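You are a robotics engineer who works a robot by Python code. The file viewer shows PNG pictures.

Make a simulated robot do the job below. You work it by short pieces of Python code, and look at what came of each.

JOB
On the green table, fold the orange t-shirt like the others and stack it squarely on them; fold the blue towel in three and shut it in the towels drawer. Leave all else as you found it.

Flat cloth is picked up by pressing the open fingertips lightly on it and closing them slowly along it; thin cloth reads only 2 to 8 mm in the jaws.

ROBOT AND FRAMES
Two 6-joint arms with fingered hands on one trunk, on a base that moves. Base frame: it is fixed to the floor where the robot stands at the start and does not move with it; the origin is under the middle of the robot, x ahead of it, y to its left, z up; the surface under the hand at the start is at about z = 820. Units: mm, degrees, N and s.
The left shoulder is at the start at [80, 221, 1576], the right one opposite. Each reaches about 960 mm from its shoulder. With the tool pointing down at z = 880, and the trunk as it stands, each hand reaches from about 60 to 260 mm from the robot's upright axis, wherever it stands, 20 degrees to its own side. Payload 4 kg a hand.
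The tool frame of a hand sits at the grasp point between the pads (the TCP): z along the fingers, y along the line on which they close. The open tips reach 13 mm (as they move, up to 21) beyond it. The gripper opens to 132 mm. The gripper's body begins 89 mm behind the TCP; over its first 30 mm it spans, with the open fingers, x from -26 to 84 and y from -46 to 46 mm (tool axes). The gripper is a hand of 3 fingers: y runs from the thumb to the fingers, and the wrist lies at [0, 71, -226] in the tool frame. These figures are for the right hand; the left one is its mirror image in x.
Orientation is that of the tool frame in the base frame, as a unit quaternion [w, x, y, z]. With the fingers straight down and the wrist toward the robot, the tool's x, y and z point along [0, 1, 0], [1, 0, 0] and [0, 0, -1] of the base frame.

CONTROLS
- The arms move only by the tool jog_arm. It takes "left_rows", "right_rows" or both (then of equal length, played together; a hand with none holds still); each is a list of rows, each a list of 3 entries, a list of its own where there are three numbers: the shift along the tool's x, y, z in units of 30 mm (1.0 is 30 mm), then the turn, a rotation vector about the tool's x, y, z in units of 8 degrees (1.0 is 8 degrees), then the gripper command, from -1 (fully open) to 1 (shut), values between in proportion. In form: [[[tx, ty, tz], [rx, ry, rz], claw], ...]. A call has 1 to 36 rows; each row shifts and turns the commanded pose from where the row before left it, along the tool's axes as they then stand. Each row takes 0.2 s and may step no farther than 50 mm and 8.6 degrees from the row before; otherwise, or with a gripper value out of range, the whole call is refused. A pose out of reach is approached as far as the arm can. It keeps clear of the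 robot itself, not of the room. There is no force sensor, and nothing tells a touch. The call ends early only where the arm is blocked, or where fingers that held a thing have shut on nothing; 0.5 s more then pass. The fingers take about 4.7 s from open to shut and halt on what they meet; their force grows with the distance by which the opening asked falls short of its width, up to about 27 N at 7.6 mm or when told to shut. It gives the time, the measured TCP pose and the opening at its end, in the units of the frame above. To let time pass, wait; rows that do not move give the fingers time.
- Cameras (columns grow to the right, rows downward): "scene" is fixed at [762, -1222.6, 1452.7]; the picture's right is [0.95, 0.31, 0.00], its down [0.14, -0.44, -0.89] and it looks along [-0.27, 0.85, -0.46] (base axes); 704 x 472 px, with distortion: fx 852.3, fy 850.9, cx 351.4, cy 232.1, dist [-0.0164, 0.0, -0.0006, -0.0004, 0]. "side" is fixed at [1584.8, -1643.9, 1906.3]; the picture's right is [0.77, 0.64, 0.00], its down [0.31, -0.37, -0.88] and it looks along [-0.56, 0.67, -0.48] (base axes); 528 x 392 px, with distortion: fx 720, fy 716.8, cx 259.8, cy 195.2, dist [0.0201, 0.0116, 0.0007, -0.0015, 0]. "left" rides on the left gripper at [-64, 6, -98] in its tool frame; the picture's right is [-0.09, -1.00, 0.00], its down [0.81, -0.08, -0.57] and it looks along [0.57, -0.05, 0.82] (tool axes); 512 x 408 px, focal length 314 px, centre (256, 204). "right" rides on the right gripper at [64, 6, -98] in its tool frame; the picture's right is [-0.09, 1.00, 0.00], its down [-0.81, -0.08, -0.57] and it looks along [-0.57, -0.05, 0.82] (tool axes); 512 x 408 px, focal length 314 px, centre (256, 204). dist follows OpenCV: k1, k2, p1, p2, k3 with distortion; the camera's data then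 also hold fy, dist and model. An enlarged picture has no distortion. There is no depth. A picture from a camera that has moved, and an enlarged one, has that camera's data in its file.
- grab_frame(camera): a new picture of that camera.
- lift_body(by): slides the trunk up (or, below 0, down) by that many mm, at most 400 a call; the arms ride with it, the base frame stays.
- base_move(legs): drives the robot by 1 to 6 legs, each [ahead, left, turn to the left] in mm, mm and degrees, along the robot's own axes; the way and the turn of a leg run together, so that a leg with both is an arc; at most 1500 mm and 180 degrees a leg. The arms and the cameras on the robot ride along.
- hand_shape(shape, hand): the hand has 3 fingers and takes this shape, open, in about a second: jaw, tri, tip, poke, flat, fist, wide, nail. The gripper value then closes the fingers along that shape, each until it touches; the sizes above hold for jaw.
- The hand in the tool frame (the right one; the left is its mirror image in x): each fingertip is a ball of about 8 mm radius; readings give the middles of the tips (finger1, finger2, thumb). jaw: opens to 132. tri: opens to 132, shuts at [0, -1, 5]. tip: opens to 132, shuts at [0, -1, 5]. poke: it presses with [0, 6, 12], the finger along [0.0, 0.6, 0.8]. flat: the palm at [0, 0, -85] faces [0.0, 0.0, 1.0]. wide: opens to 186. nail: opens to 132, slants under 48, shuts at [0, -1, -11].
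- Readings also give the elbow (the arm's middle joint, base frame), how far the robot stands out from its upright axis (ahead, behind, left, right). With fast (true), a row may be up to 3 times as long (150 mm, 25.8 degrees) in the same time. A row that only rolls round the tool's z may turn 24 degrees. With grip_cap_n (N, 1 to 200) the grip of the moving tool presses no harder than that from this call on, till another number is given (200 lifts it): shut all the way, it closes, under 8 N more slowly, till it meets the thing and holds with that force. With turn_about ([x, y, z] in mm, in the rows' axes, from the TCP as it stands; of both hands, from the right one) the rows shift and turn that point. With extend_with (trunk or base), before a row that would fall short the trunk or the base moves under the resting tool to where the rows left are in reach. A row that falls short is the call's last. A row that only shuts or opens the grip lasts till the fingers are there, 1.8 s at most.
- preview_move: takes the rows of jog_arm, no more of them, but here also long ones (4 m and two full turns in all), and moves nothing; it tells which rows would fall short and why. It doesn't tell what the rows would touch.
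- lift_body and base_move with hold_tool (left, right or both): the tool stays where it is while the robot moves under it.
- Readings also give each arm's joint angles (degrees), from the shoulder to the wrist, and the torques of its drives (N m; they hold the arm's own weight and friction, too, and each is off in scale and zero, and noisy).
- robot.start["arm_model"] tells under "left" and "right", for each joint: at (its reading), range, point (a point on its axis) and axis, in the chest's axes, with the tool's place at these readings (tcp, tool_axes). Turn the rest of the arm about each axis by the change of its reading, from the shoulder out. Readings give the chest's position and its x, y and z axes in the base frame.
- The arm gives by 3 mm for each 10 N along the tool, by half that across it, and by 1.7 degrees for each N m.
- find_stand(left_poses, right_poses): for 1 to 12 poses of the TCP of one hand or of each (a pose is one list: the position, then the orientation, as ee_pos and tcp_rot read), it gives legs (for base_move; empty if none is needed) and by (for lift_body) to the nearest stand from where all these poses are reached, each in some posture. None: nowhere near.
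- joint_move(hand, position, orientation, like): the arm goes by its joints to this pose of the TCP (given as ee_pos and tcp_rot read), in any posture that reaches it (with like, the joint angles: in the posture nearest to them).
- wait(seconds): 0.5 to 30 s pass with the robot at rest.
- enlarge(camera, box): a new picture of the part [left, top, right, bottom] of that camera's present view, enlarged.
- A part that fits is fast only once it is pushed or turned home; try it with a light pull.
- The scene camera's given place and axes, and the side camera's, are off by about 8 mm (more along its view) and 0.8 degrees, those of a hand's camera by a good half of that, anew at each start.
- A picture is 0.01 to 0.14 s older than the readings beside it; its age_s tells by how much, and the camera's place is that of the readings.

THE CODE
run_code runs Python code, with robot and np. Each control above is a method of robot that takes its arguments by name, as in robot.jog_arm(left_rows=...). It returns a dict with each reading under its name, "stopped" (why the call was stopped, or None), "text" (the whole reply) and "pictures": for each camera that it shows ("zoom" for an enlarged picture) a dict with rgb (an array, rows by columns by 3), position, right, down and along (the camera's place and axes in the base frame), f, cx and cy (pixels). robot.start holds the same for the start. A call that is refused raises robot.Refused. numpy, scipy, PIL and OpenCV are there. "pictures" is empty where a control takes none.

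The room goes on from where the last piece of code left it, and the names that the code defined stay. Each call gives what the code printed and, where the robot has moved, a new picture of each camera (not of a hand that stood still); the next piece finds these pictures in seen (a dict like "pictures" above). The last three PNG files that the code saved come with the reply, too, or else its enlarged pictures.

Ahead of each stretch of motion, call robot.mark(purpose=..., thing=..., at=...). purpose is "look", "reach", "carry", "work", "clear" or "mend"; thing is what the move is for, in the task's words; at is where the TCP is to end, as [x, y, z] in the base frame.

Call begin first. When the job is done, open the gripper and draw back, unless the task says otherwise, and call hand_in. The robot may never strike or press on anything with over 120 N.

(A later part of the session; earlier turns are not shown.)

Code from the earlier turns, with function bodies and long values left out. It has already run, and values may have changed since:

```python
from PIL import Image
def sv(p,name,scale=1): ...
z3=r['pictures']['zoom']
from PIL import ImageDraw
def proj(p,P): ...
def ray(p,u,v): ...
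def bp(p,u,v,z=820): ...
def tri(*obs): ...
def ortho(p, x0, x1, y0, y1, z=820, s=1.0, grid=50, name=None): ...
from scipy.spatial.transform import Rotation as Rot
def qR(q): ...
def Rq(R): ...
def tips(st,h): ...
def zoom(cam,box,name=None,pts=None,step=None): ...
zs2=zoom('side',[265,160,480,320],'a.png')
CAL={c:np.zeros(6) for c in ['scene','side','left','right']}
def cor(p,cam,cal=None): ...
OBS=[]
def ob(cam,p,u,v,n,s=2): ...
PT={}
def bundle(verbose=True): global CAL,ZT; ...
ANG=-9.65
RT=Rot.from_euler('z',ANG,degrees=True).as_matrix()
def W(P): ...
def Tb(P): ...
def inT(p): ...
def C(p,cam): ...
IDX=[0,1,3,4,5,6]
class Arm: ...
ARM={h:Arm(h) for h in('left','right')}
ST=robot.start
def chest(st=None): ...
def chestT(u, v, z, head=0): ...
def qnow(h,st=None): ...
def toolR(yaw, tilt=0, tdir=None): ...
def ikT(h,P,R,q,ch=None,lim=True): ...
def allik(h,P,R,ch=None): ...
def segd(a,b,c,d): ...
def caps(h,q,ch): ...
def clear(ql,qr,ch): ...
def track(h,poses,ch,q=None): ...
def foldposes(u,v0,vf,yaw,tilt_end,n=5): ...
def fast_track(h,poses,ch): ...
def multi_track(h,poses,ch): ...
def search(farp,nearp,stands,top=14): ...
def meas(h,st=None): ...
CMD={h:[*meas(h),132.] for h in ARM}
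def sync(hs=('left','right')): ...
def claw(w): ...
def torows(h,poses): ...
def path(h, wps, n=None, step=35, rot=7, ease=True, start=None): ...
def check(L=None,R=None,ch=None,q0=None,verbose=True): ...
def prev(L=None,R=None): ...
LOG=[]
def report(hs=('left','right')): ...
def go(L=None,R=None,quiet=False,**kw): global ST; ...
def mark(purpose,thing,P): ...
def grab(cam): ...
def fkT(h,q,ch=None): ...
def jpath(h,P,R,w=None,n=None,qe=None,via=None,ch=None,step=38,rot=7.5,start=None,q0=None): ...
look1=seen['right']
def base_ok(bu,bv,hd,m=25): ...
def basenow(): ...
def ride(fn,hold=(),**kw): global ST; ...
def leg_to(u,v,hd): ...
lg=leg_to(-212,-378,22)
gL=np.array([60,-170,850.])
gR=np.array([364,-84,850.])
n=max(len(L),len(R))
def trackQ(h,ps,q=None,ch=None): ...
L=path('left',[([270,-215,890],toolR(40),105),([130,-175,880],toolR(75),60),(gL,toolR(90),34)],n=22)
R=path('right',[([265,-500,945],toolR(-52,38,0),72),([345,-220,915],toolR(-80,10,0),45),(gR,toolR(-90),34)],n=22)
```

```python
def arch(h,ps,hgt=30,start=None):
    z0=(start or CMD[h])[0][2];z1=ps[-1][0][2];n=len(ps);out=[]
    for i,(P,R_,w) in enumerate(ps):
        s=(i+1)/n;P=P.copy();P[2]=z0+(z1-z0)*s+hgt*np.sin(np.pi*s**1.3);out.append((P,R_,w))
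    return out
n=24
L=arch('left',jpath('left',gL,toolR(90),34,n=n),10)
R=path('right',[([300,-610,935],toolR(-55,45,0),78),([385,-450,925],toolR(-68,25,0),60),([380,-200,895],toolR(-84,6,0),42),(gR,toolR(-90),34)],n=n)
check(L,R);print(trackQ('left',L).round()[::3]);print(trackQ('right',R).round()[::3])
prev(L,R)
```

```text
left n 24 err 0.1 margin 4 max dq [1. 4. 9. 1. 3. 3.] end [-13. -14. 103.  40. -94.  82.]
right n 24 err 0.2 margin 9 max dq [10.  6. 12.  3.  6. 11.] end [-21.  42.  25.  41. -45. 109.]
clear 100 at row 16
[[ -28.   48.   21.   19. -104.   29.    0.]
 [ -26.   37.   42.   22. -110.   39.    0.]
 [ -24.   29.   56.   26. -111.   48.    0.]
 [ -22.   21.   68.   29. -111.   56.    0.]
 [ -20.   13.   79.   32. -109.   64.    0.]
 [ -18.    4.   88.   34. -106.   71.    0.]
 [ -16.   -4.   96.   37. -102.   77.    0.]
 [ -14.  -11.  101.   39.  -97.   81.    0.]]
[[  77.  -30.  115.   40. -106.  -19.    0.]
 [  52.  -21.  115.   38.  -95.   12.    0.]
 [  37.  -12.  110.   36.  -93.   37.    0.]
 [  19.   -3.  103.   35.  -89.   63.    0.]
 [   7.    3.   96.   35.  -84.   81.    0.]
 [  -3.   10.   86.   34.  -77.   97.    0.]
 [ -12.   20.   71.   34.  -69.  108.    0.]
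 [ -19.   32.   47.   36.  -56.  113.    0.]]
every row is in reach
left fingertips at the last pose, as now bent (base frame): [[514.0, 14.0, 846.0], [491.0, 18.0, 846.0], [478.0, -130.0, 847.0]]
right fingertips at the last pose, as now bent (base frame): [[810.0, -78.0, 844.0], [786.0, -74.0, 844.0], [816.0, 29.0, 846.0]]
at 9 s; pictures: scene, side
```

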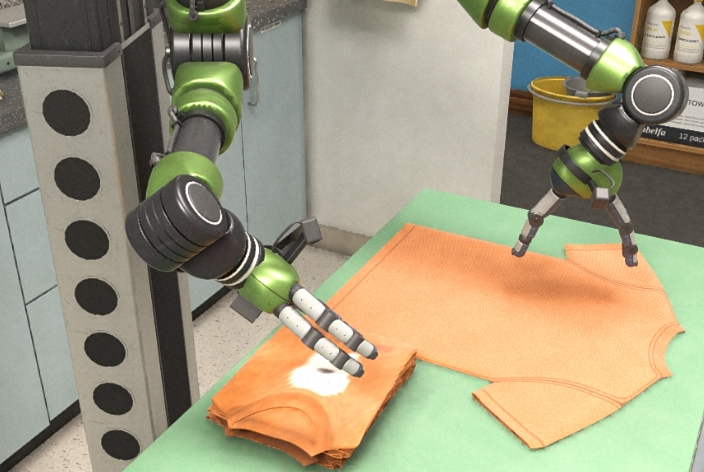

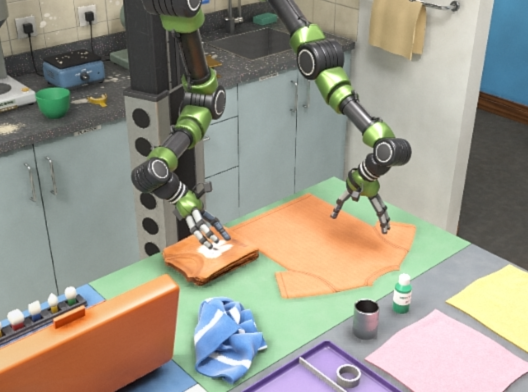

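```python
mark('reach','orange t-shirt, left side and sleeve',[364,-84,835])
go(L,R)
for h in ARM: print(h,ST[h+'_fingertips'],Tb(tips(ST,h)).round(1).tolist(),ST[h+'_joint torques'])
print(ST['chest position'])
```

```text
left at [  58.3 -169.1  850.5] off [-1.7  0.9  0.5] rot off 0.4 w 34.6 q [-13. -15. 103.  40. -95.  82.] tipz [845.2 844.7 847. ]
right at [364.6 -84.2 849.3] off [ 0.6 -0.2 -0.7] rot off 0.3 w 34.2 q [-22.  41.  28.  40. -46. 111.] tipz [844.6 844.7 845.8]
left [[-11.7, 24.5, 5.2], [11.5, 25.1, 5.6], [0.1, -24.9, 3.6]] [[70.0, -144.7, 845.2], [46.8, -144.0, 844.7], [58.1, -194.0, 847.0]] [-1.18, 3.34, -0.74, 6.86, 0.41, -0.28, -0.15]
right [[12.0, 24.6, 4.8], [-11.4, 24.8, 4.6], [-0.4, -25.3, 3.5]] [[376.6, -108.8, 844.6], [353.2, -109.0, 844.7], [364.1, -58.9, 845.8]] [0.73, 17.27, -0.43, 7.57, 0.43, 0.14, -0.06]
[190.4, -214.4, 1495.5]
at 15 s; pictures: scene, right, left, side
```

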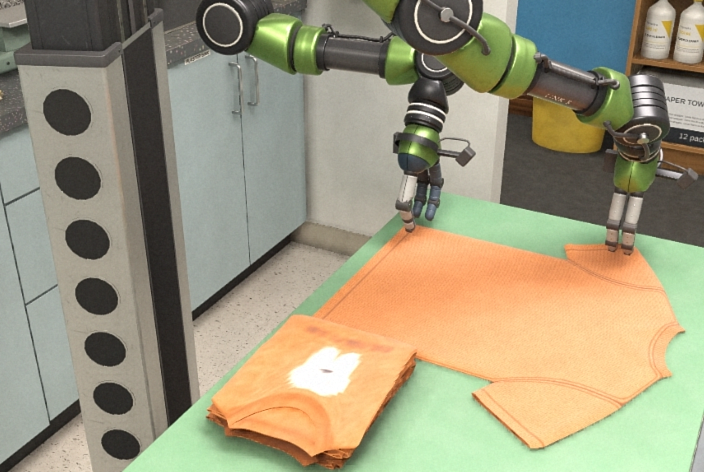

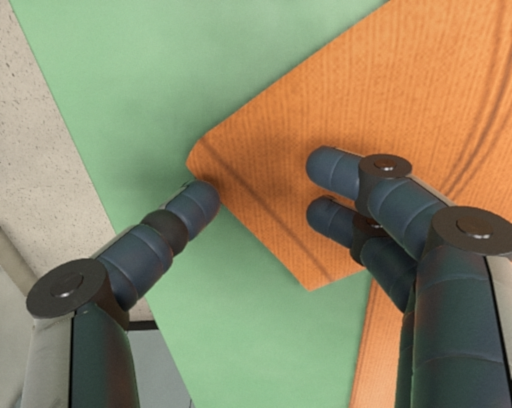

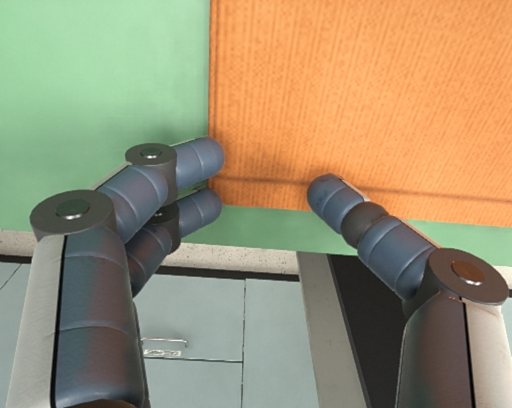

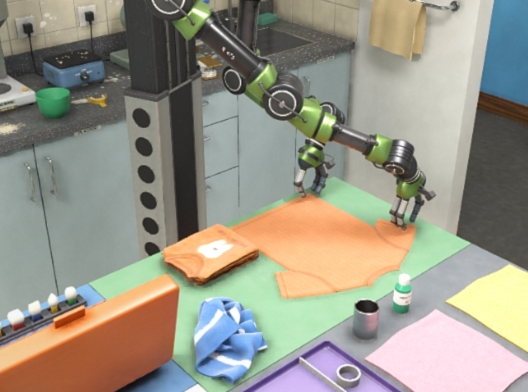

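```python
look3=dict(seen)
TL=tips(ST,'left');TR=tips(ST,'right')
ob('left',seen['left'],205,157,TL[0],4);ob('left',seen['left'],206,205,TL[1],4);ob('left',seen['left'],326,194,TL[2],4)
ob('right',seen['right'],325,165,TR[0],4);ob('right',seen['right'],322,214,TR[1],4);ob('right',seen['right'],202,198,TR[2],4)
ob('right',seen['right'],307,291,'c_slL1',2);ob('right',seen['right'],374,277,'c_pitL',3);ob('right',seen['right'],187,160,'c_slL2',6)
ob('left',seen['left'],208,204,'c_hemL',3)
bundle(False);print(ZT,CAL)
def overlay(cam,pts,name=None,scale=2,p=None):
    p=p or seen[cam];c=C(p,cam);I=Image.fromarray(p['rgb']).resize((p['rgb'].shape[1]*scale,p['rgb'].shape[0]*scale),Image.LANCZOS);D=ImageDraw.Draw(I)
    for u,v in proj(c,np.array(pts))*scale: D.ellipse([u-4,v-4,u+4,v+4],outline=(255,0,255),width=2)
    if name: I.save(name)
    return I
for h,nm in(('left','a.png'),('right','b.png')):
    t=Tb(tips(ST,h));g=t.copy();g[:,2]=823.5
    overlay(h,np.vstack([t,g]),nm)
```

```text
side c_hemL [1.7 0. ]
left c_slL1 [0.3 2.1]
right c_pitL [-0.4 -9.6]
820.9702241123113 {'scene': array([ -1.68,  -2.06, -11.66,  -0.43,  -0.12,   0.13]), 'side': array([ 0.23,  0.48,  0.79, -0.24,  0.77,  0.41]), 'left': array([-3.46, -0.16, -6.87, -0.26,  0.02, -0.14]), 'right': array([-0.76, -3.38, -4.85, -0.2 , -0.42, -0.25])}
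at 15 s; pictures: a.png, b.png
```

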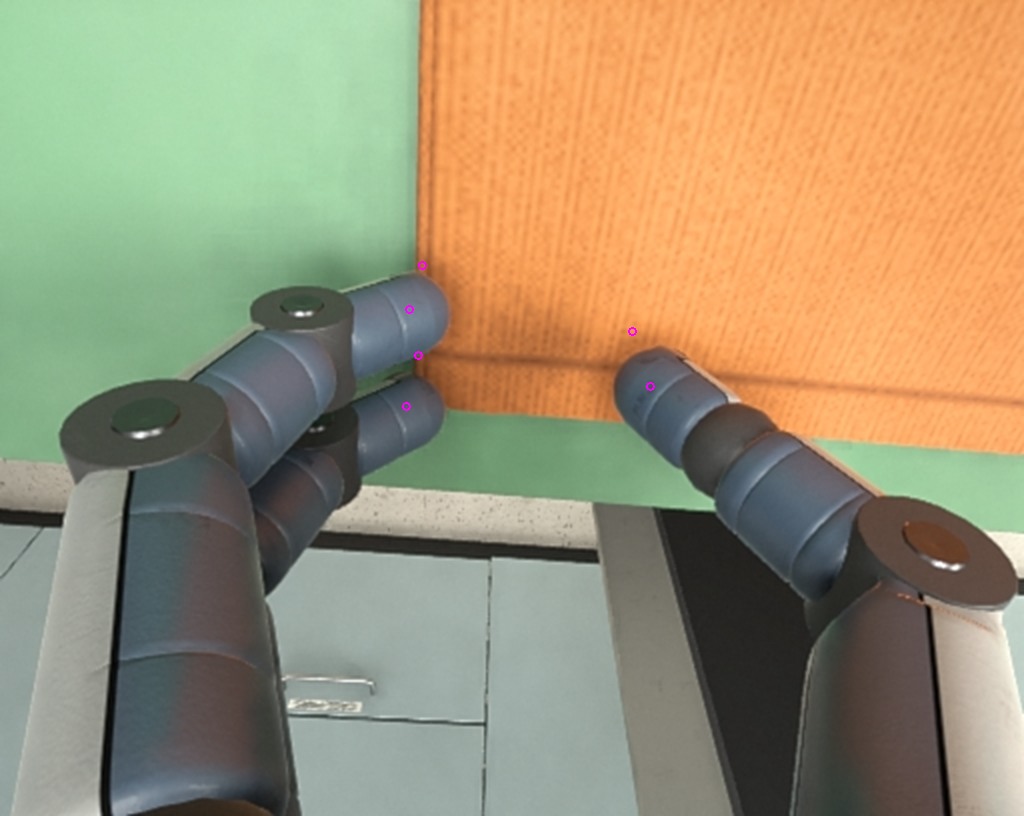

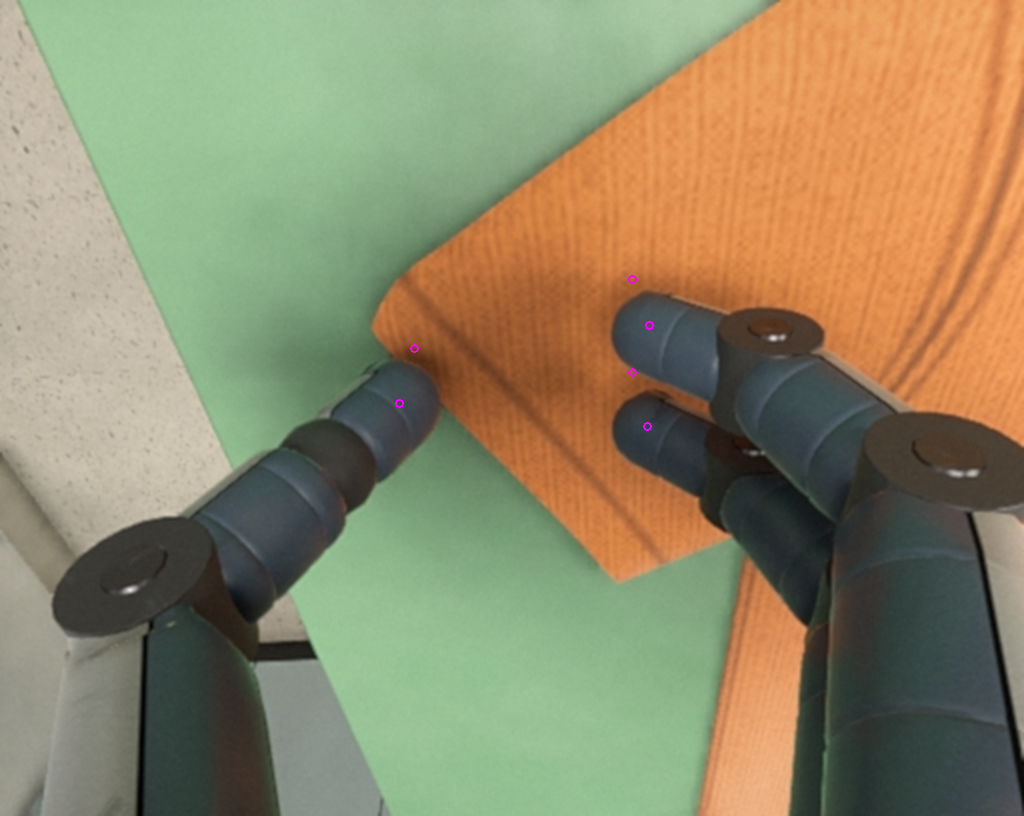

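```python
OBS=[o for o in OBS if not(o[0]=='right' and o[2]==374)];bundle(False);print(ZT)
tq0={h:np.array(ST[h+'_joint torques']) for h in ARM}
def force(h,t0):
    q=qnow(h);p,R_,P,A=ARM[h].fk(q);J=np.cross(A,p-P)/1000
    d=(np.array(ST[h+'_joint torques'])-t0)[IDX]
    return d.round(2),J[:,2].round(2)
L=path('left',[([60,-171.5,834],None,None)],n=4);R=path('right',[([364,-84,835],None,None)],n=4)
go(L,R)
for h in ARM: print(h,ST[h+'_fingertips'],force(h,tq0[h]))
```

```text
side c_hemL [1.7 0. ]
left c_slL1 [0.2 2.1]
820.8425422969818
left at [  58.  -170.6  835.8] off [-2.   0.9  1.8] rot off 0.4 w 34.6 q [-13. -15. 101.  40. -92.  81.] tipz [830.5 830.  832.3]
right at [364.6 -85.6 837.8] off [ 0.6 -1.6  2.8] rot off 0.2 w 34.2 q [-22.  50.   6.  50. -37.  98.] tipz [833.  833.2 834.3]
left [[-11.7, 24.5, 5.2], [11.5, 25.1, 5.6], [-0.1, -25.7, 3.6]] (array([-0.49, -1.31, -0.99, -0.13, -0.05,  0.04]), array([-0.  ,  0.27,  0.33,  0.07, -0.01, -0.  ]))
right [[12.0, 24.6, 4.8], [-11.4, 24.8, 4.6], [-0.4, -25.3, 3.5]] (array([-0.18,  1.88, -1.49,  0.06,  0.02, -0.08]), array([ 0.  ,  0.63,  0.31,  0.04,  0.01, -0.  ]))
at 16 s; pictures: scene, right, left, side
```

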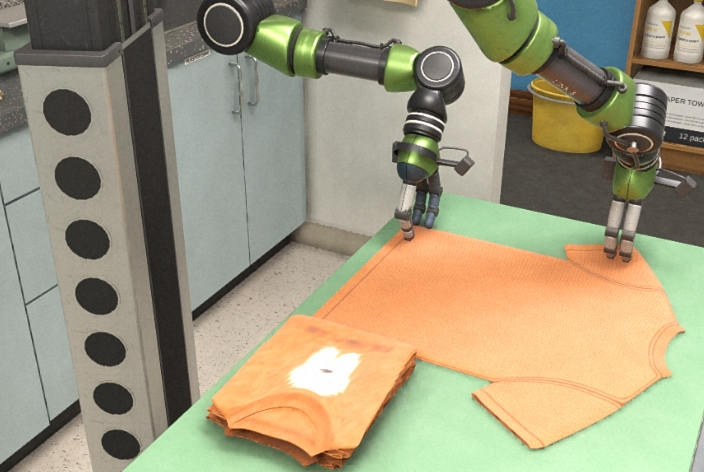

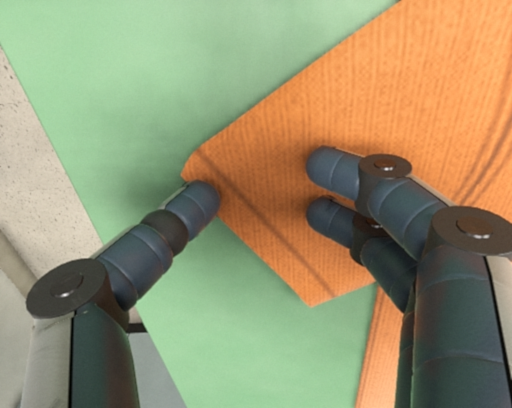

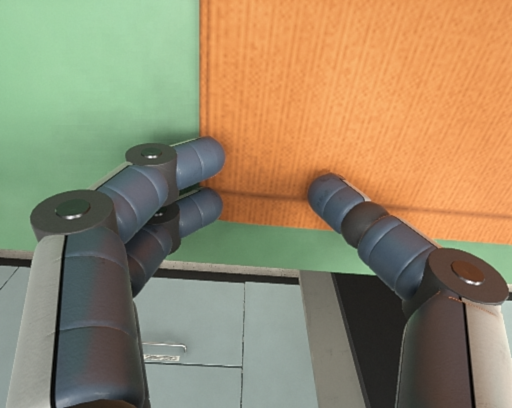

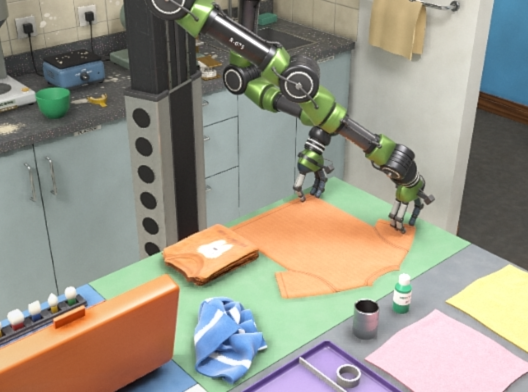

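```python
ride(robot.lift_body,hold=('left','right'),by=-20,hold_tool='both')
for h in ARM: print(h,ST[h+'_fingertips'],force(h,tq0[h]))
```

```text
base [-211.1 -375.2   21.8] chest [190.3, -214.1, 1490.8]
left at [  58.1 -170.7  835.7] off [-1.9  0.8  1.7] rot off 0.3 w 33.6 q [-13. -15. 102.  40. -93.  81.] tipz [830.4 829.9 832.3]
right at [364.9 -84.7 837.1] off [ 0.9 -0.7  2.1] rot off 0.3 w 34.2 q [-22.  53.   2.  52. -36.  95.] tipz [832.4 832.5 833.6]
left [[-11.7, 24.5, 5.2], [11.5, 25.1, 5.6], [-0.1, -25.7, 3.6]] (array([-0.55, -1.14, -1.  , -0.1 , -0.07,  0.02]), array([-0.  ,  0.27,  0.33,  0.07, -0.01, -0.  ]))
right [[12.0, 24.6, 4.8], [-11.4, 24.8, 4.6], [-0.4, -25.3, 3.5]] (array([-0.47,  1.81, -1.7 ,  0.05,  0.03, -0.1 ]), array([ 0.  ,  0.63,  0.31,  0.04,  0.01, -0.  ]))
at 17 s; pictures: scene, side
```

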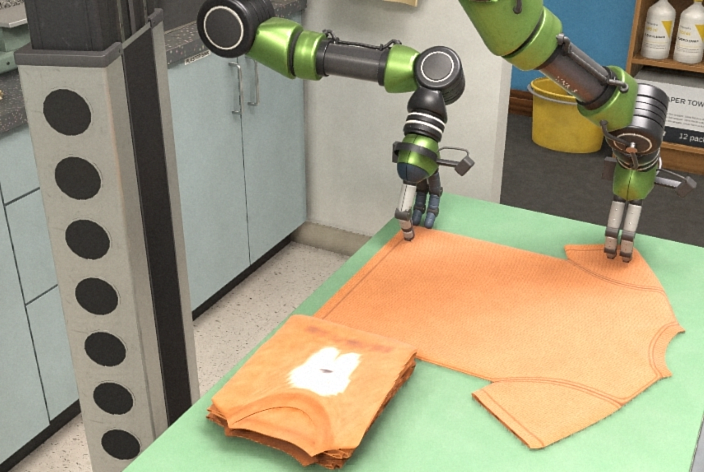

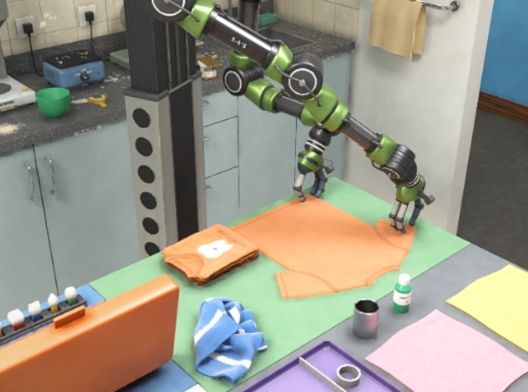

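```python
print(ST['text'][:1500]);print(LOG[-1]['chest position'],LOG[-1]['text'][:300])
sync(['right'])
Rp=path('right',[([364,-100,834],None,0)],n=6)
prev(R=Rp)
Rp=path('right',[([364,-100,836],None,0),([364,-140,900],None,0),([364,-222,930],None,0)],n=12)
prev(R=Rp)
```

```text
time: 17.0
left_ee_pos: [490.3, -57.6, 835.7]
left_tcp_rot: [0.0, 0.084, 0.996, -0.003]
left_grip_width: 33.6
left_shape: jaw
left_fingertips: [[-11.7, 24.5, 5.2], [11.5, 25.1, 5.6], [-0.1, -25.7, 3.6]]
left_joint angles: [-13.1, -14.7, 0.0, 101.6, 39.8, -93.0, 81.3]
left_joint torques: [-1.73, 2.2, -0.24, 5.86, 0.31, -0.35, -0.13]
left_elbow: [161.0, 18.0, 1119.0]
right_ee_pos: [807.1, -24.3, 837.1]
right_tcp_rot: [0.001, 0.996, -0.086, 0.001]
right_grip_width: 34.2
right_shape: jaw
right_fingertips: [[12.0, 24.6, 4.8], [-11.4, 24.8, 4.6], [-0.4, -25.3, 3.5]]
right_joint angles: [-21.6, 52.8, 0.0, 1.6, 51.9, -36.2, 95.2]
right_joint torques: [0.26, 19.08, -0.36, 5.87, 0.48, 0.17, -0.16]
right_elbow: [580.0, -237.0, 1294.0]
right hand out of reach, approached as far as the arm can: row 1
trunk travel left (down, up): [-743.0, 97.0]
robot x, y, heading: [190.6, -214.1, 12.2]
stands out: [730.0, 290.0, 310.0, 310.0]
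chest position: [190.3, -214.1, 1490.8]
chest axes: [[0.9778, 0.2097, -0.0021], [-0.2097, 0.9778, -0.0006], [0.002, 0.0011, 1.0]]
[190.3, -214.4, 1495.7] time: 16.1
left_ee_pos: [490.2, -57.5, 835.8]
left_tcp_rot: [0.001, 0.085, 0.996, -0.003]
left_grip_width: 34.6
left_shape: jaw
left_fingertips: [[-11.7, 24.5, 5.2], [11.5, 25.1, 5.6], [-0.1, -25.7, 3.6]]
left_joint angles: [-13.1, -14.6, 0.0, 100.7, 39.7, -92.4, 80.7]
left_joint torques: [-1.67, 2.
right hand would fall short: row 3, 6 (row 3: joint 3 at its end (1 is at the shoulder); short by 4.0 mm and 0.0 degrees; another posture of the arm reaches the last pose; with extend_with the robot looks for a place from which the rows are in reach)
right fingertips at the last pose, as now bent (base frame): [[811.0, -66.0, 829.0], [787.0, -62.0, 829.0], [808.0, -14.0, 830.0]]
right hand would fall short: row 1, 2, 3, 4, 5, 6, 7, 8, 9, 10, 11, 12 (row 1: joint 3 at its end (1 is at the shoulder); short by 6.0 mm and 0.0 degrees; another posture of the arm reaches the last pose; with extend_with the robot looks for a place from which the rows are in reach)
right fingertips at the last pose, as now bent (base frame): [[791.0, -186.0, 925.0], [767.0, -182.0, 925.0], [788.0, -134.0, 926.0]]
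at 17 s; pictures: scene, side
```

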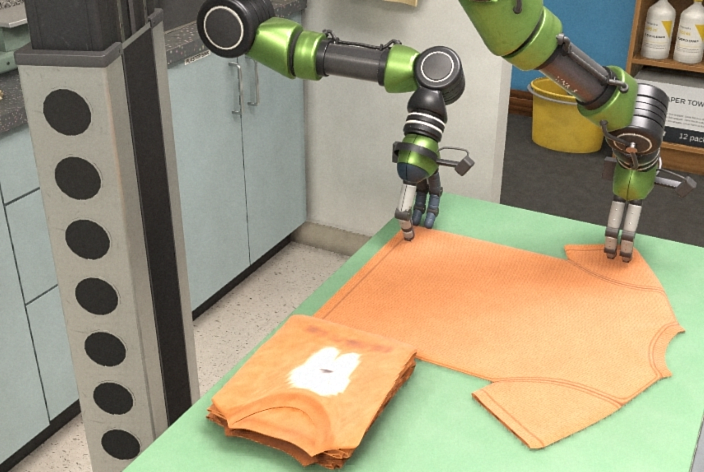

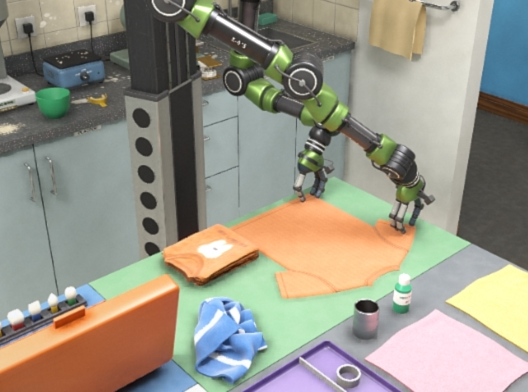

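```python
Pt=np.array([364,-84,868.]);qe,e=ikT('right',Pt,toolR(-90),[-21,35,40,38,-50,114]);print(qe,e)
q0=qnow('right')
zs_=np.array([fkT('right',q0+(qe-q0)*s)[0] for s in np.linspace(0,1,9)]);print(zs_.round(1))
def jmove(h,P,R_,q):
    global ST
    like=[q[0],q[1],0.0,q[2],q[3],q[4],q[5]]
    ST=robot.joint_move(hand=h,position=W(P).tolist(),orientation=[float(x) for x in Rq(RT@R_)],like=[float(x) for x in like])
    if ST['stopped']: print('STOPPED',ST['stopped'])
    CMD[h][0]=np.array(P,float);CMD[h][1]=R_;report([h])
if zs_[:,2].min()>zs_[0,2]-2.5:
    mark('mend','right elbow over-straight at the t-shirt sleeve',Pt)
    jmove('right',Pt,toolR(-90),qe)
    print(ST['chest position'])
```

```text
[-21.33  37.52  37.81  36.85 -51.78 115.88] 0.006370548123025066
[[361.7 -83.9 839.1]
 [363.4 -80.  840.9]
 [364.7 -77.2 843.3]
 [365.6 -75.7 846.2]
 [366.  -75.2 849.6]
 [366.1 -75.9 853.5]
 [365.8 -77.6 857.8]
 [365.1 -80.3 862.7]
 [364.  -84.  868. ]]
right at [363.7 -84.1 868.1] off [-0.3 -0.1  0.1] rot off 0.2 w 34.2 q [-22.  37.  40.  36. -52. 117.] tipz [863.3 863.6 864.5]
[190.1, -214.4, 1490.6]
at 19 s; pictures: scene, right, side
```

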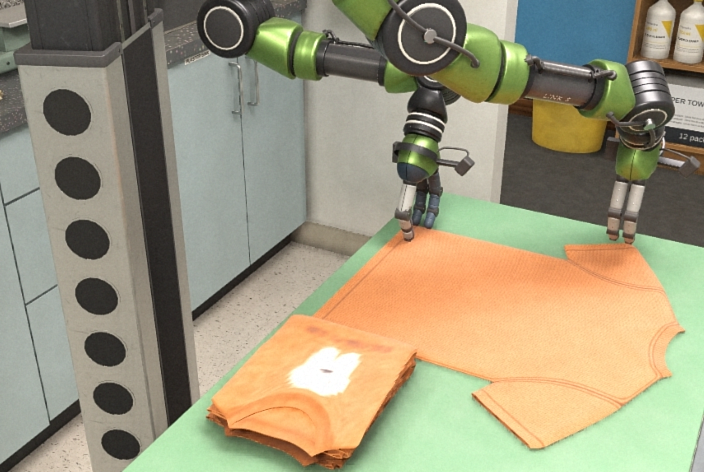

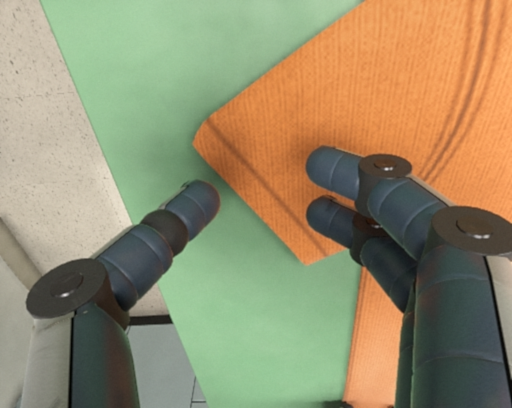

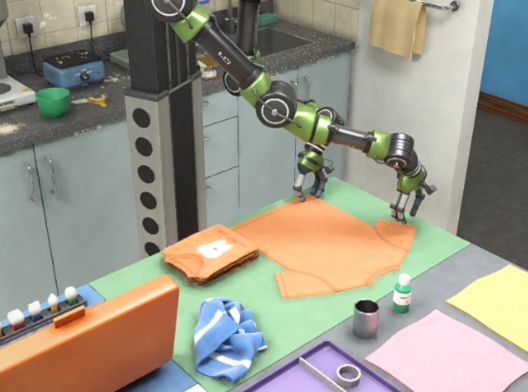

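```python
for h in ARM: ARM[h].rng[2,0]=24
mark('reach','orange t-shirt, left sleeve',[364,-84,835])
ride(robot.lift_body,hold=('left',),by=-25,hold_tool='left')
tq0['right']=np.array(ST['right_joint torques'])
R=path('right',[([364,-84,834.5],toolR(-90),None)],n=3);go(R=R)
print(force('right',tq0['right']),force('left',tq0['left']));report()
def pinch(h,inward,n=9,frac=.8,dz=0):
    # close slowly; the TCP follows so that the inner finger stays nearly put
    P,R_,w=CMD[h];inward=np.array(inward,float)
    return [(P+inward*frac*w/2*min(1,(i+1)/(n-1))+[0,0,dz*(i+1)/n],R_,max(0,w*(1-(i+1)/(n-1)))) for i in range(n)]
def arc(P0,R0,P1,hgt,tilt,tdir,n,w=0):
    P0=np.array(P0,float);P1=np.array(P1,float);out=[]
    v=np.minimum(1,np.minimum(np.arange(1,n+1),np.arange(n,0,-1))/2.5);s=np.cumsum(v)/v.sum()
    a=np.radians(tdir);ax=np.array([np.sin(a),-np.cos(a),0])
    for t in s:
        th=np.pi*(t*.86+.14*(3*t*t-2*t**3));k=(1-np.cos(th))/2
        P=P0+(P1-P0)*k;P[2]+=hgt*np.sin(th)
        out.append((P,Rot.from_rotvec(ax*np.radians(tilt*t)).as_matrix()@R0,w))
    return out
pL=pinch('left',[0,-1,0]);pR=pinch('right',[0,-1,0])
aL=arc(pL[-1][0],pL[-1][1],[60,-258,850],28,35,90,20);aR=arc(pR[-1][0],pR[-1][1],[364,-340,850],105,35,90,20)
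check(pL+aL,pR+aR);prev(pL+aL,pR+aR)
```

```text
base [-211.1 -375.2   21.8] chest [190.1, -214.6, 1465.6]
left at [  58.2 -171.1  835.9] off [-1.8  0.4  1.9] rot off 0.5 w 33.6 q [-13. -15. 106.  40. -96.  84.] tipz [830.5 830.1 831. ]
right at [364.  -84.4 843.2] off [0. 0. 0.] rot off 0.0 w 34.2 q [-22.  37.  40.  36. -52. 117.] tipz [838.4 838.6 839.7]
right at [364.1 -83.8 836.3] off [0.1 0.2 1.8] rot off 0.2 w 34.2 q [-22.  38.  36.  37. -51. 115.] tipz [831.4 831.7 832.8]
(array([ 0.72, -1.82, -1.43, -0.32, -0.04, -0.02]), array([ 0.  ,  0.63,  0.37,  0.05,  0.03, -0.  ])) (array([ 0.39, -1.09, -1.88, -0.26, -0.16,  0.18]), array([-0.  ,  0.27,  0.33,  0.07, -0.01, -0.  ]))
left at [  58.  -171.3  835.8] off [-2.   0.2  1.8] rot off 0.5 w 33.9 q [-13. -15. 106.  40. -96.  84.] tipz [830.4 830.  832.2]
right at [364.1 -83.8 836.3] off [0.1 0.2 1.8] rot off 0.2 w 34.2 q [-22.  38.  36.  37. -51. 115.] tipz [831.4 831.7 832.8]
left n 29 err 0.2 margin 19 max dq [3. 1. 2. 2. 1. 3.] end [-55.  -6. 100.   4. -91. 124.]
right n 29 err 0.1 margin 10 max dq [3. 3. 7. 3. 3. 4.] end [ 19.   9.  69.  76. -84.  79.]
clear 109 at row 29
every row is in reach
left fingertips at the last pose, as now bent (base frame): [[491.0, -122.0, 861.0], [468.0, -118.0, 861.0], [472.0, -162.0, 833.0]]
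right fingertips at the last pose, as now bent (base frame): [[773.0, -295.0, 832.0], [749.0, -291.0, 832.0], [768.0, -252.0, 862.0]]
at 21 s; pictures: scene, right, side
```

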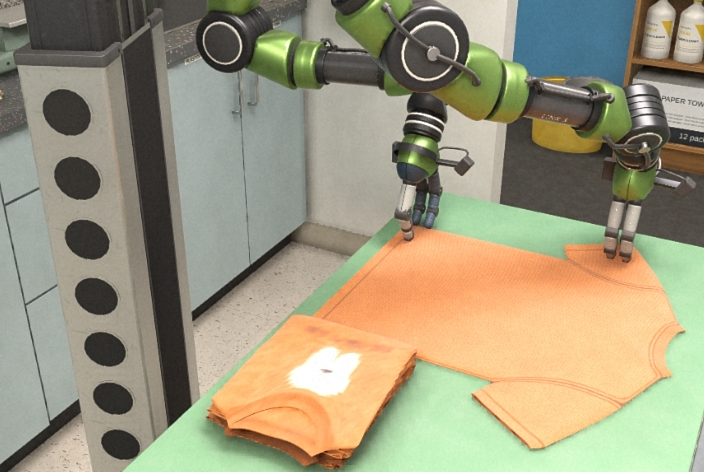

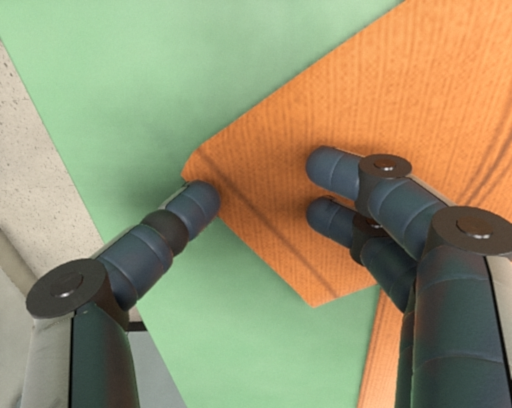

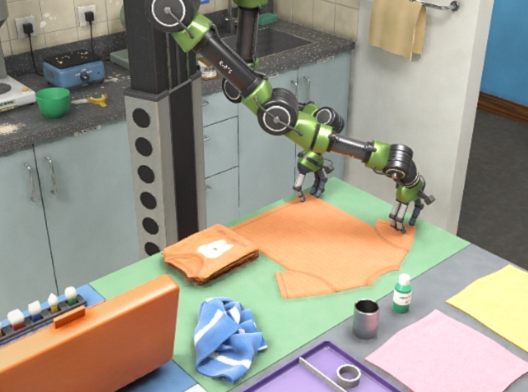

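```python
go(pL,pR)
for h in ARM: print(h,ST[h+'_fingertips'])
za=zoom('scene',[370,180,470,260]);zb=zoom('scene',[560,200,680,290])
def pair(a,b,name):
    a=a['rgb'] if isinstance(a,dict) else np.asarray(a);b=b['rgb'] if isinstance(b,dict) else np.asarray(b)
    I=Image.new('RGB',(a.shape[1]+b.shape[1],max(a.shape[0],b.shape[0])));I.paste(Image.fromarray(a),(0,0));I.paste(Image.fromarray(b),(a.shape[1],0));I.save(name)
pair(za,zb,'a.png')
```

```text
left at [  58.4 -184.5  834.9] off [-1.6  0.6  0.9] rot off 0.4 w 7.7 q [-16. -15. 106.  40. -94.  86.] tipz [831.7 831.7 835.6]
right at [363.5 -98.1 835.1] off [-0.5 -0.5  0.6] rot off 0.2 w 9.0 q [-21.  35.  42.  36. -53. 116.] tipz [832.2 832.2 836.5]
left [[-12.0, 7.1, 3.2], [11.8, 7.5, 3.1], [0.4, -2.5, -0.7]]
right [[11.9, 7.1, 2.9], [-11.8, 7.3, 2.9], [0.1, -3.7, -1.4]]
at 24 s; pictures: scene, right, left, side, a.png
```

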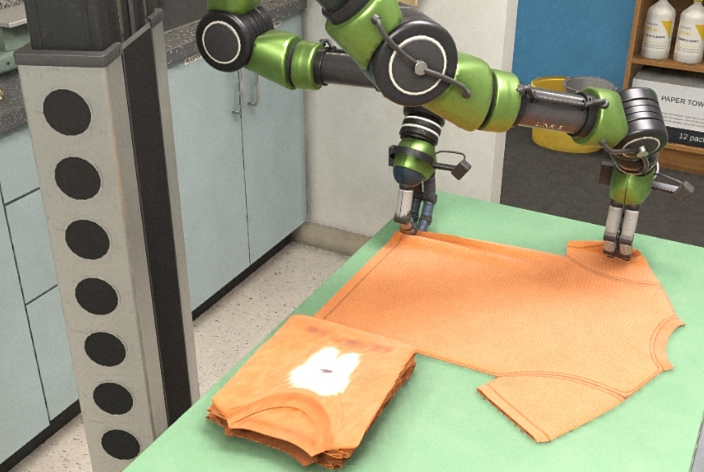

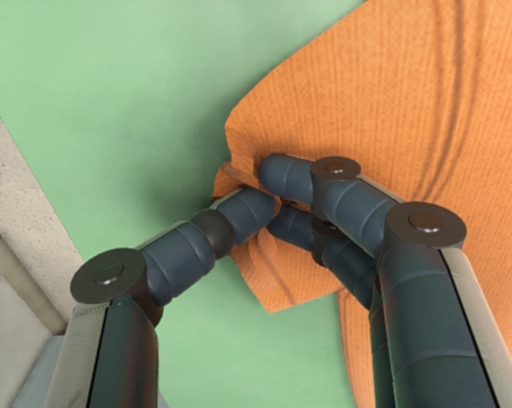

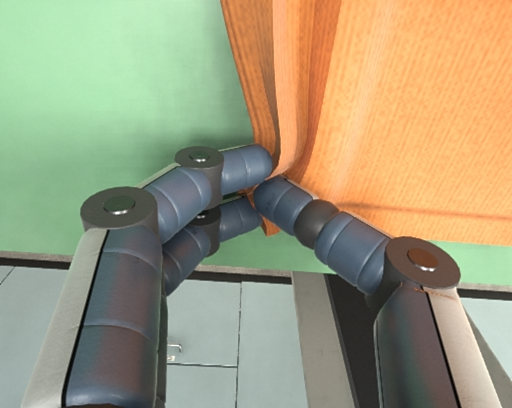

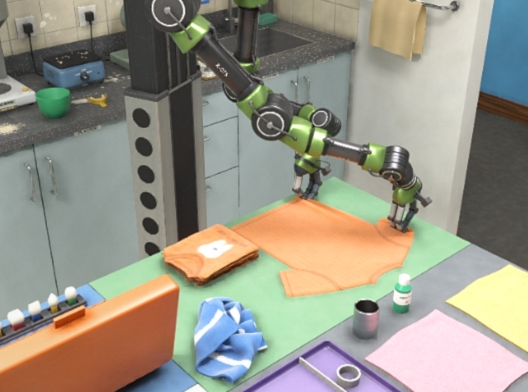

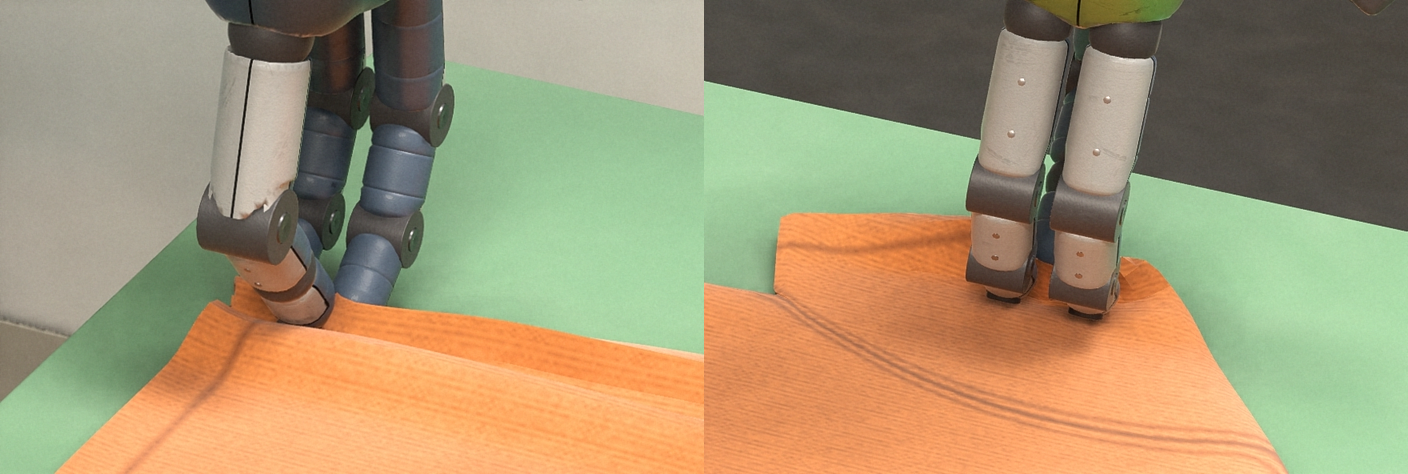

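```python
def top(name='a.png',box=(-20,560,-780,20),z=823,s=1.4,cam='scene',p=None,grid=50):
    return ortho(C(p or grab(cam),cam),*box,z=z,s=s,name=name,grid=grid)
top();
sv(seen['left'],'b.png',2);sv(seen['right'],'c.png',2)
```

```text
at 24 s; pictures: a.png, b.png, c.png
```

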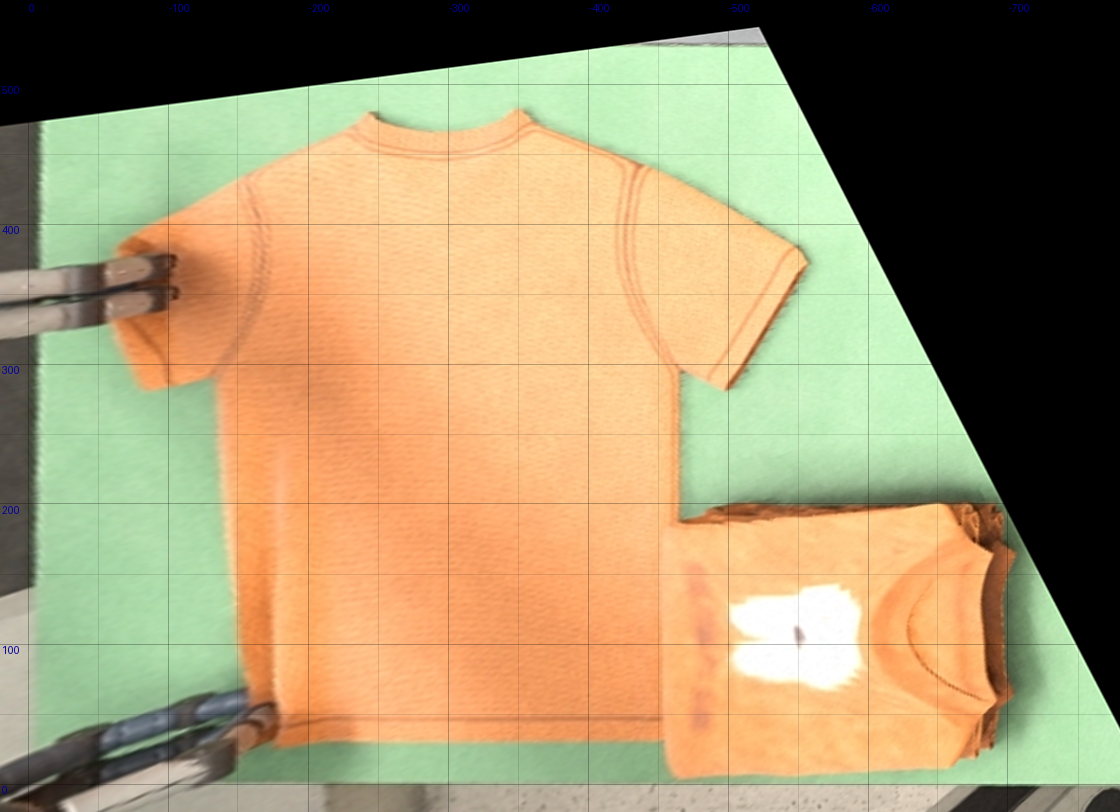

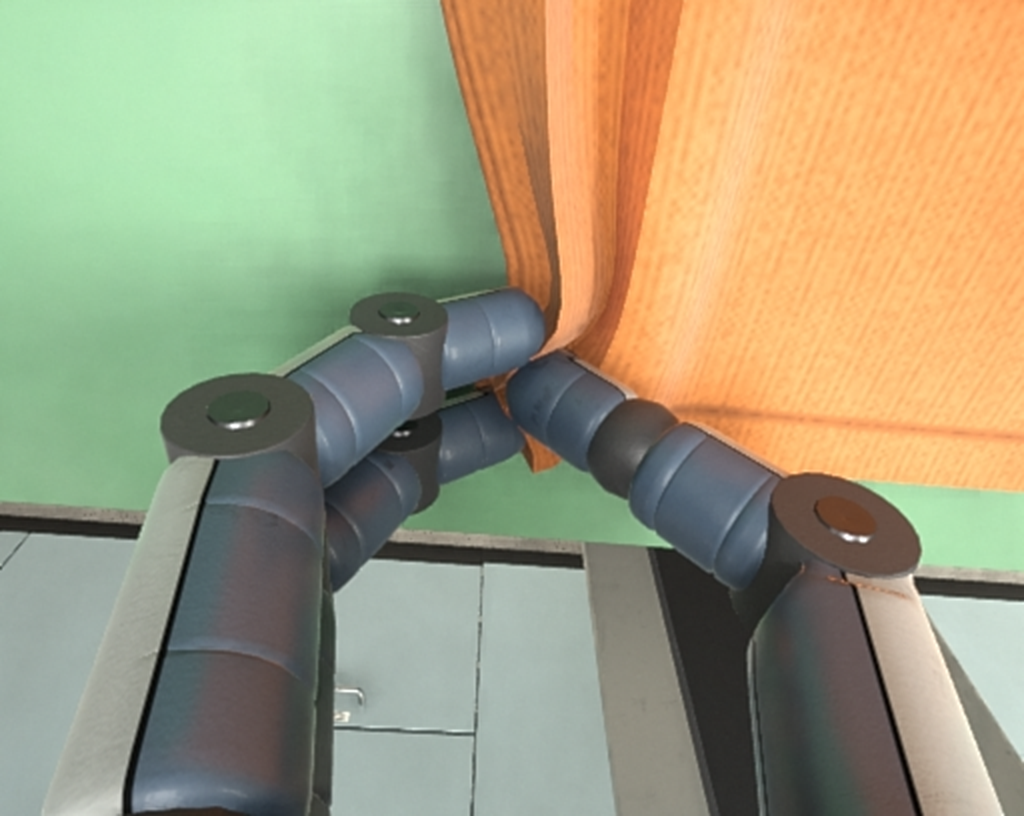

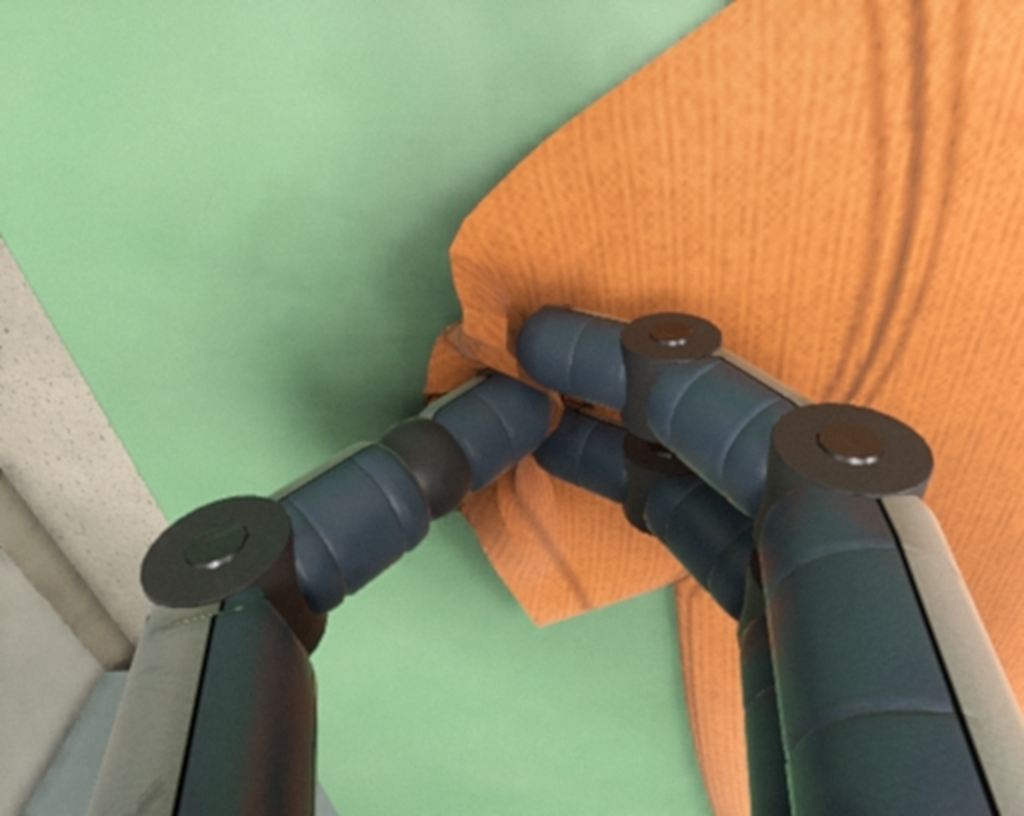

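```python
aL=arc(CMD['left'][0],CMD['left'][1],[60,-243,850],26,35,90,20);aR=arc(CMD['right'][0],CMD['right'][1],[364,-325,850],100,35,90,20)
check(aL,aR)
mark('work','orange t-shirt, fold the left side in',[364,-325,850])
go(aL[:10],aR[:10])
za=zoom('scene',[330,130,704,400]);sv(za,'a.png',1.5)
```

```text
left n 20 err 0.2 margin 21 max dq [3. 1. 2. 2. 0. 2.] end [-53.  -8. 102.   4. -92. 122.]
right n 20 err 0.1 margin 19 max dq [3. 3. 7. 3. 3. 4.] end [ 17.   9.  69.  76. -82.  80.]
clear 120 at row 20
left at [  58.2 -214.1  869.2] off [-1.8 -0.   1.2] rot off 0.1 w 7.7 q [-36. -14. 113.  22. -92. 107.] tipz [868.3 868.5 869.1]
right at [ 364.1 -211.8  943. ] off [ 0.1 -0.5  0.8] rot off 0.2 w 9.0 q [ -4.  13.  88.  52. -75. 114.] tipz [938.1 938.  945.4]
at 27 s; pictures: scene, right, left, side, a.png
```

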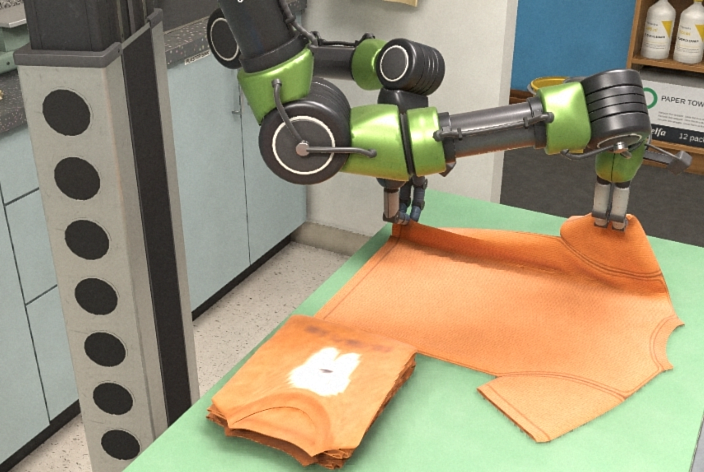

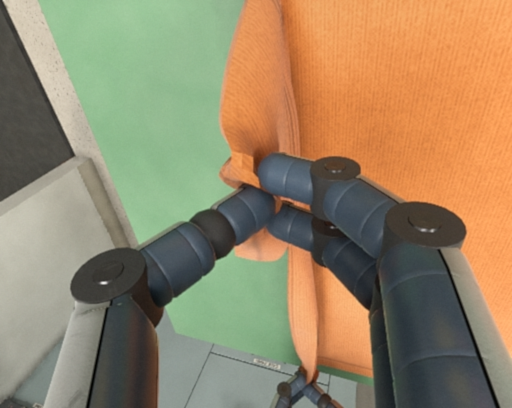

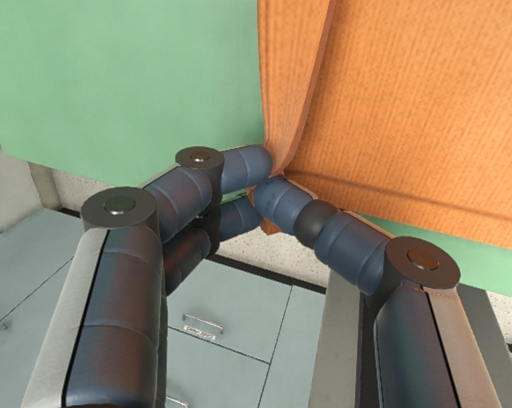

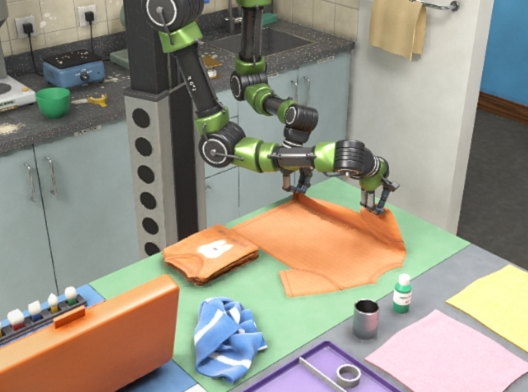

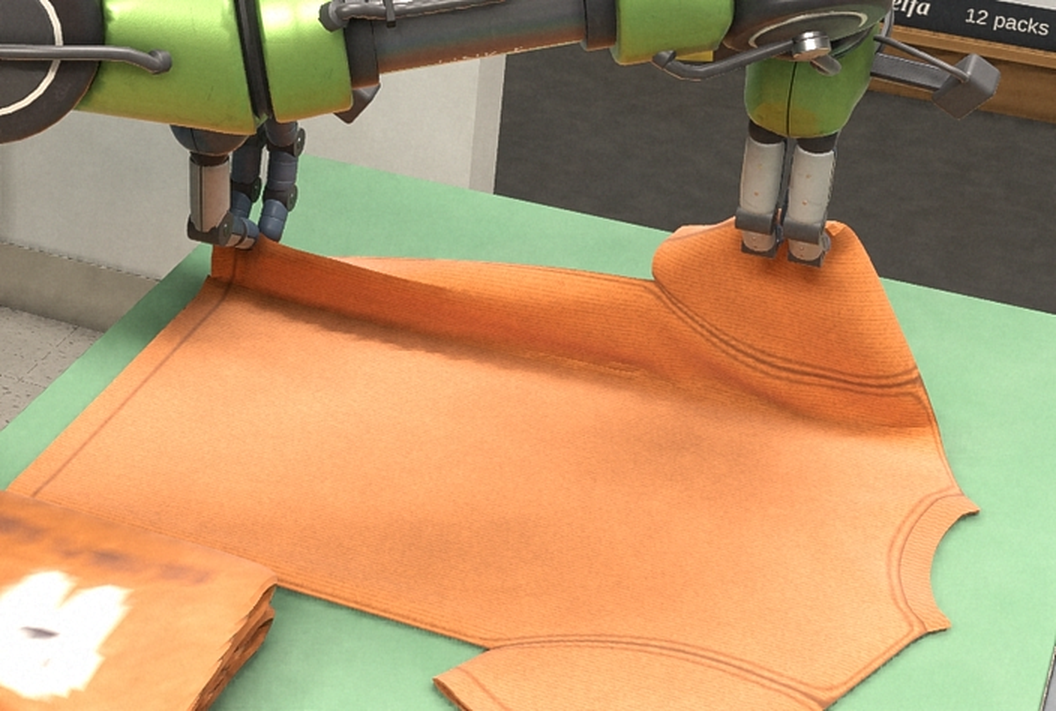

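```python
go(aL[10:],aR[10:])
za=zoom('scene',[330,180,704,420]);zb=zoom('side',[240,170,440,310]);pair(za,zb,'a.png');top('b.png',cam='side')
```

```text
left at [  57.5 -242.5  850.6] off [-2.5  0.5  0.6] rot off 0.4 w 7.7 q [-53.  -9. 103.   5. -92. 122.] tipz [852.  852.3 849.8]
right at [ 364.2 -324.6  850.1] off [0.2 0.4 0.1] rot off 0.3 w 9.0 q [ 16.   9.  70.  76. -82.  80.] tipz [843.7 843.5 853.4]
at 30 s; pictures: scene, right, left, side, a.png, b.png
```

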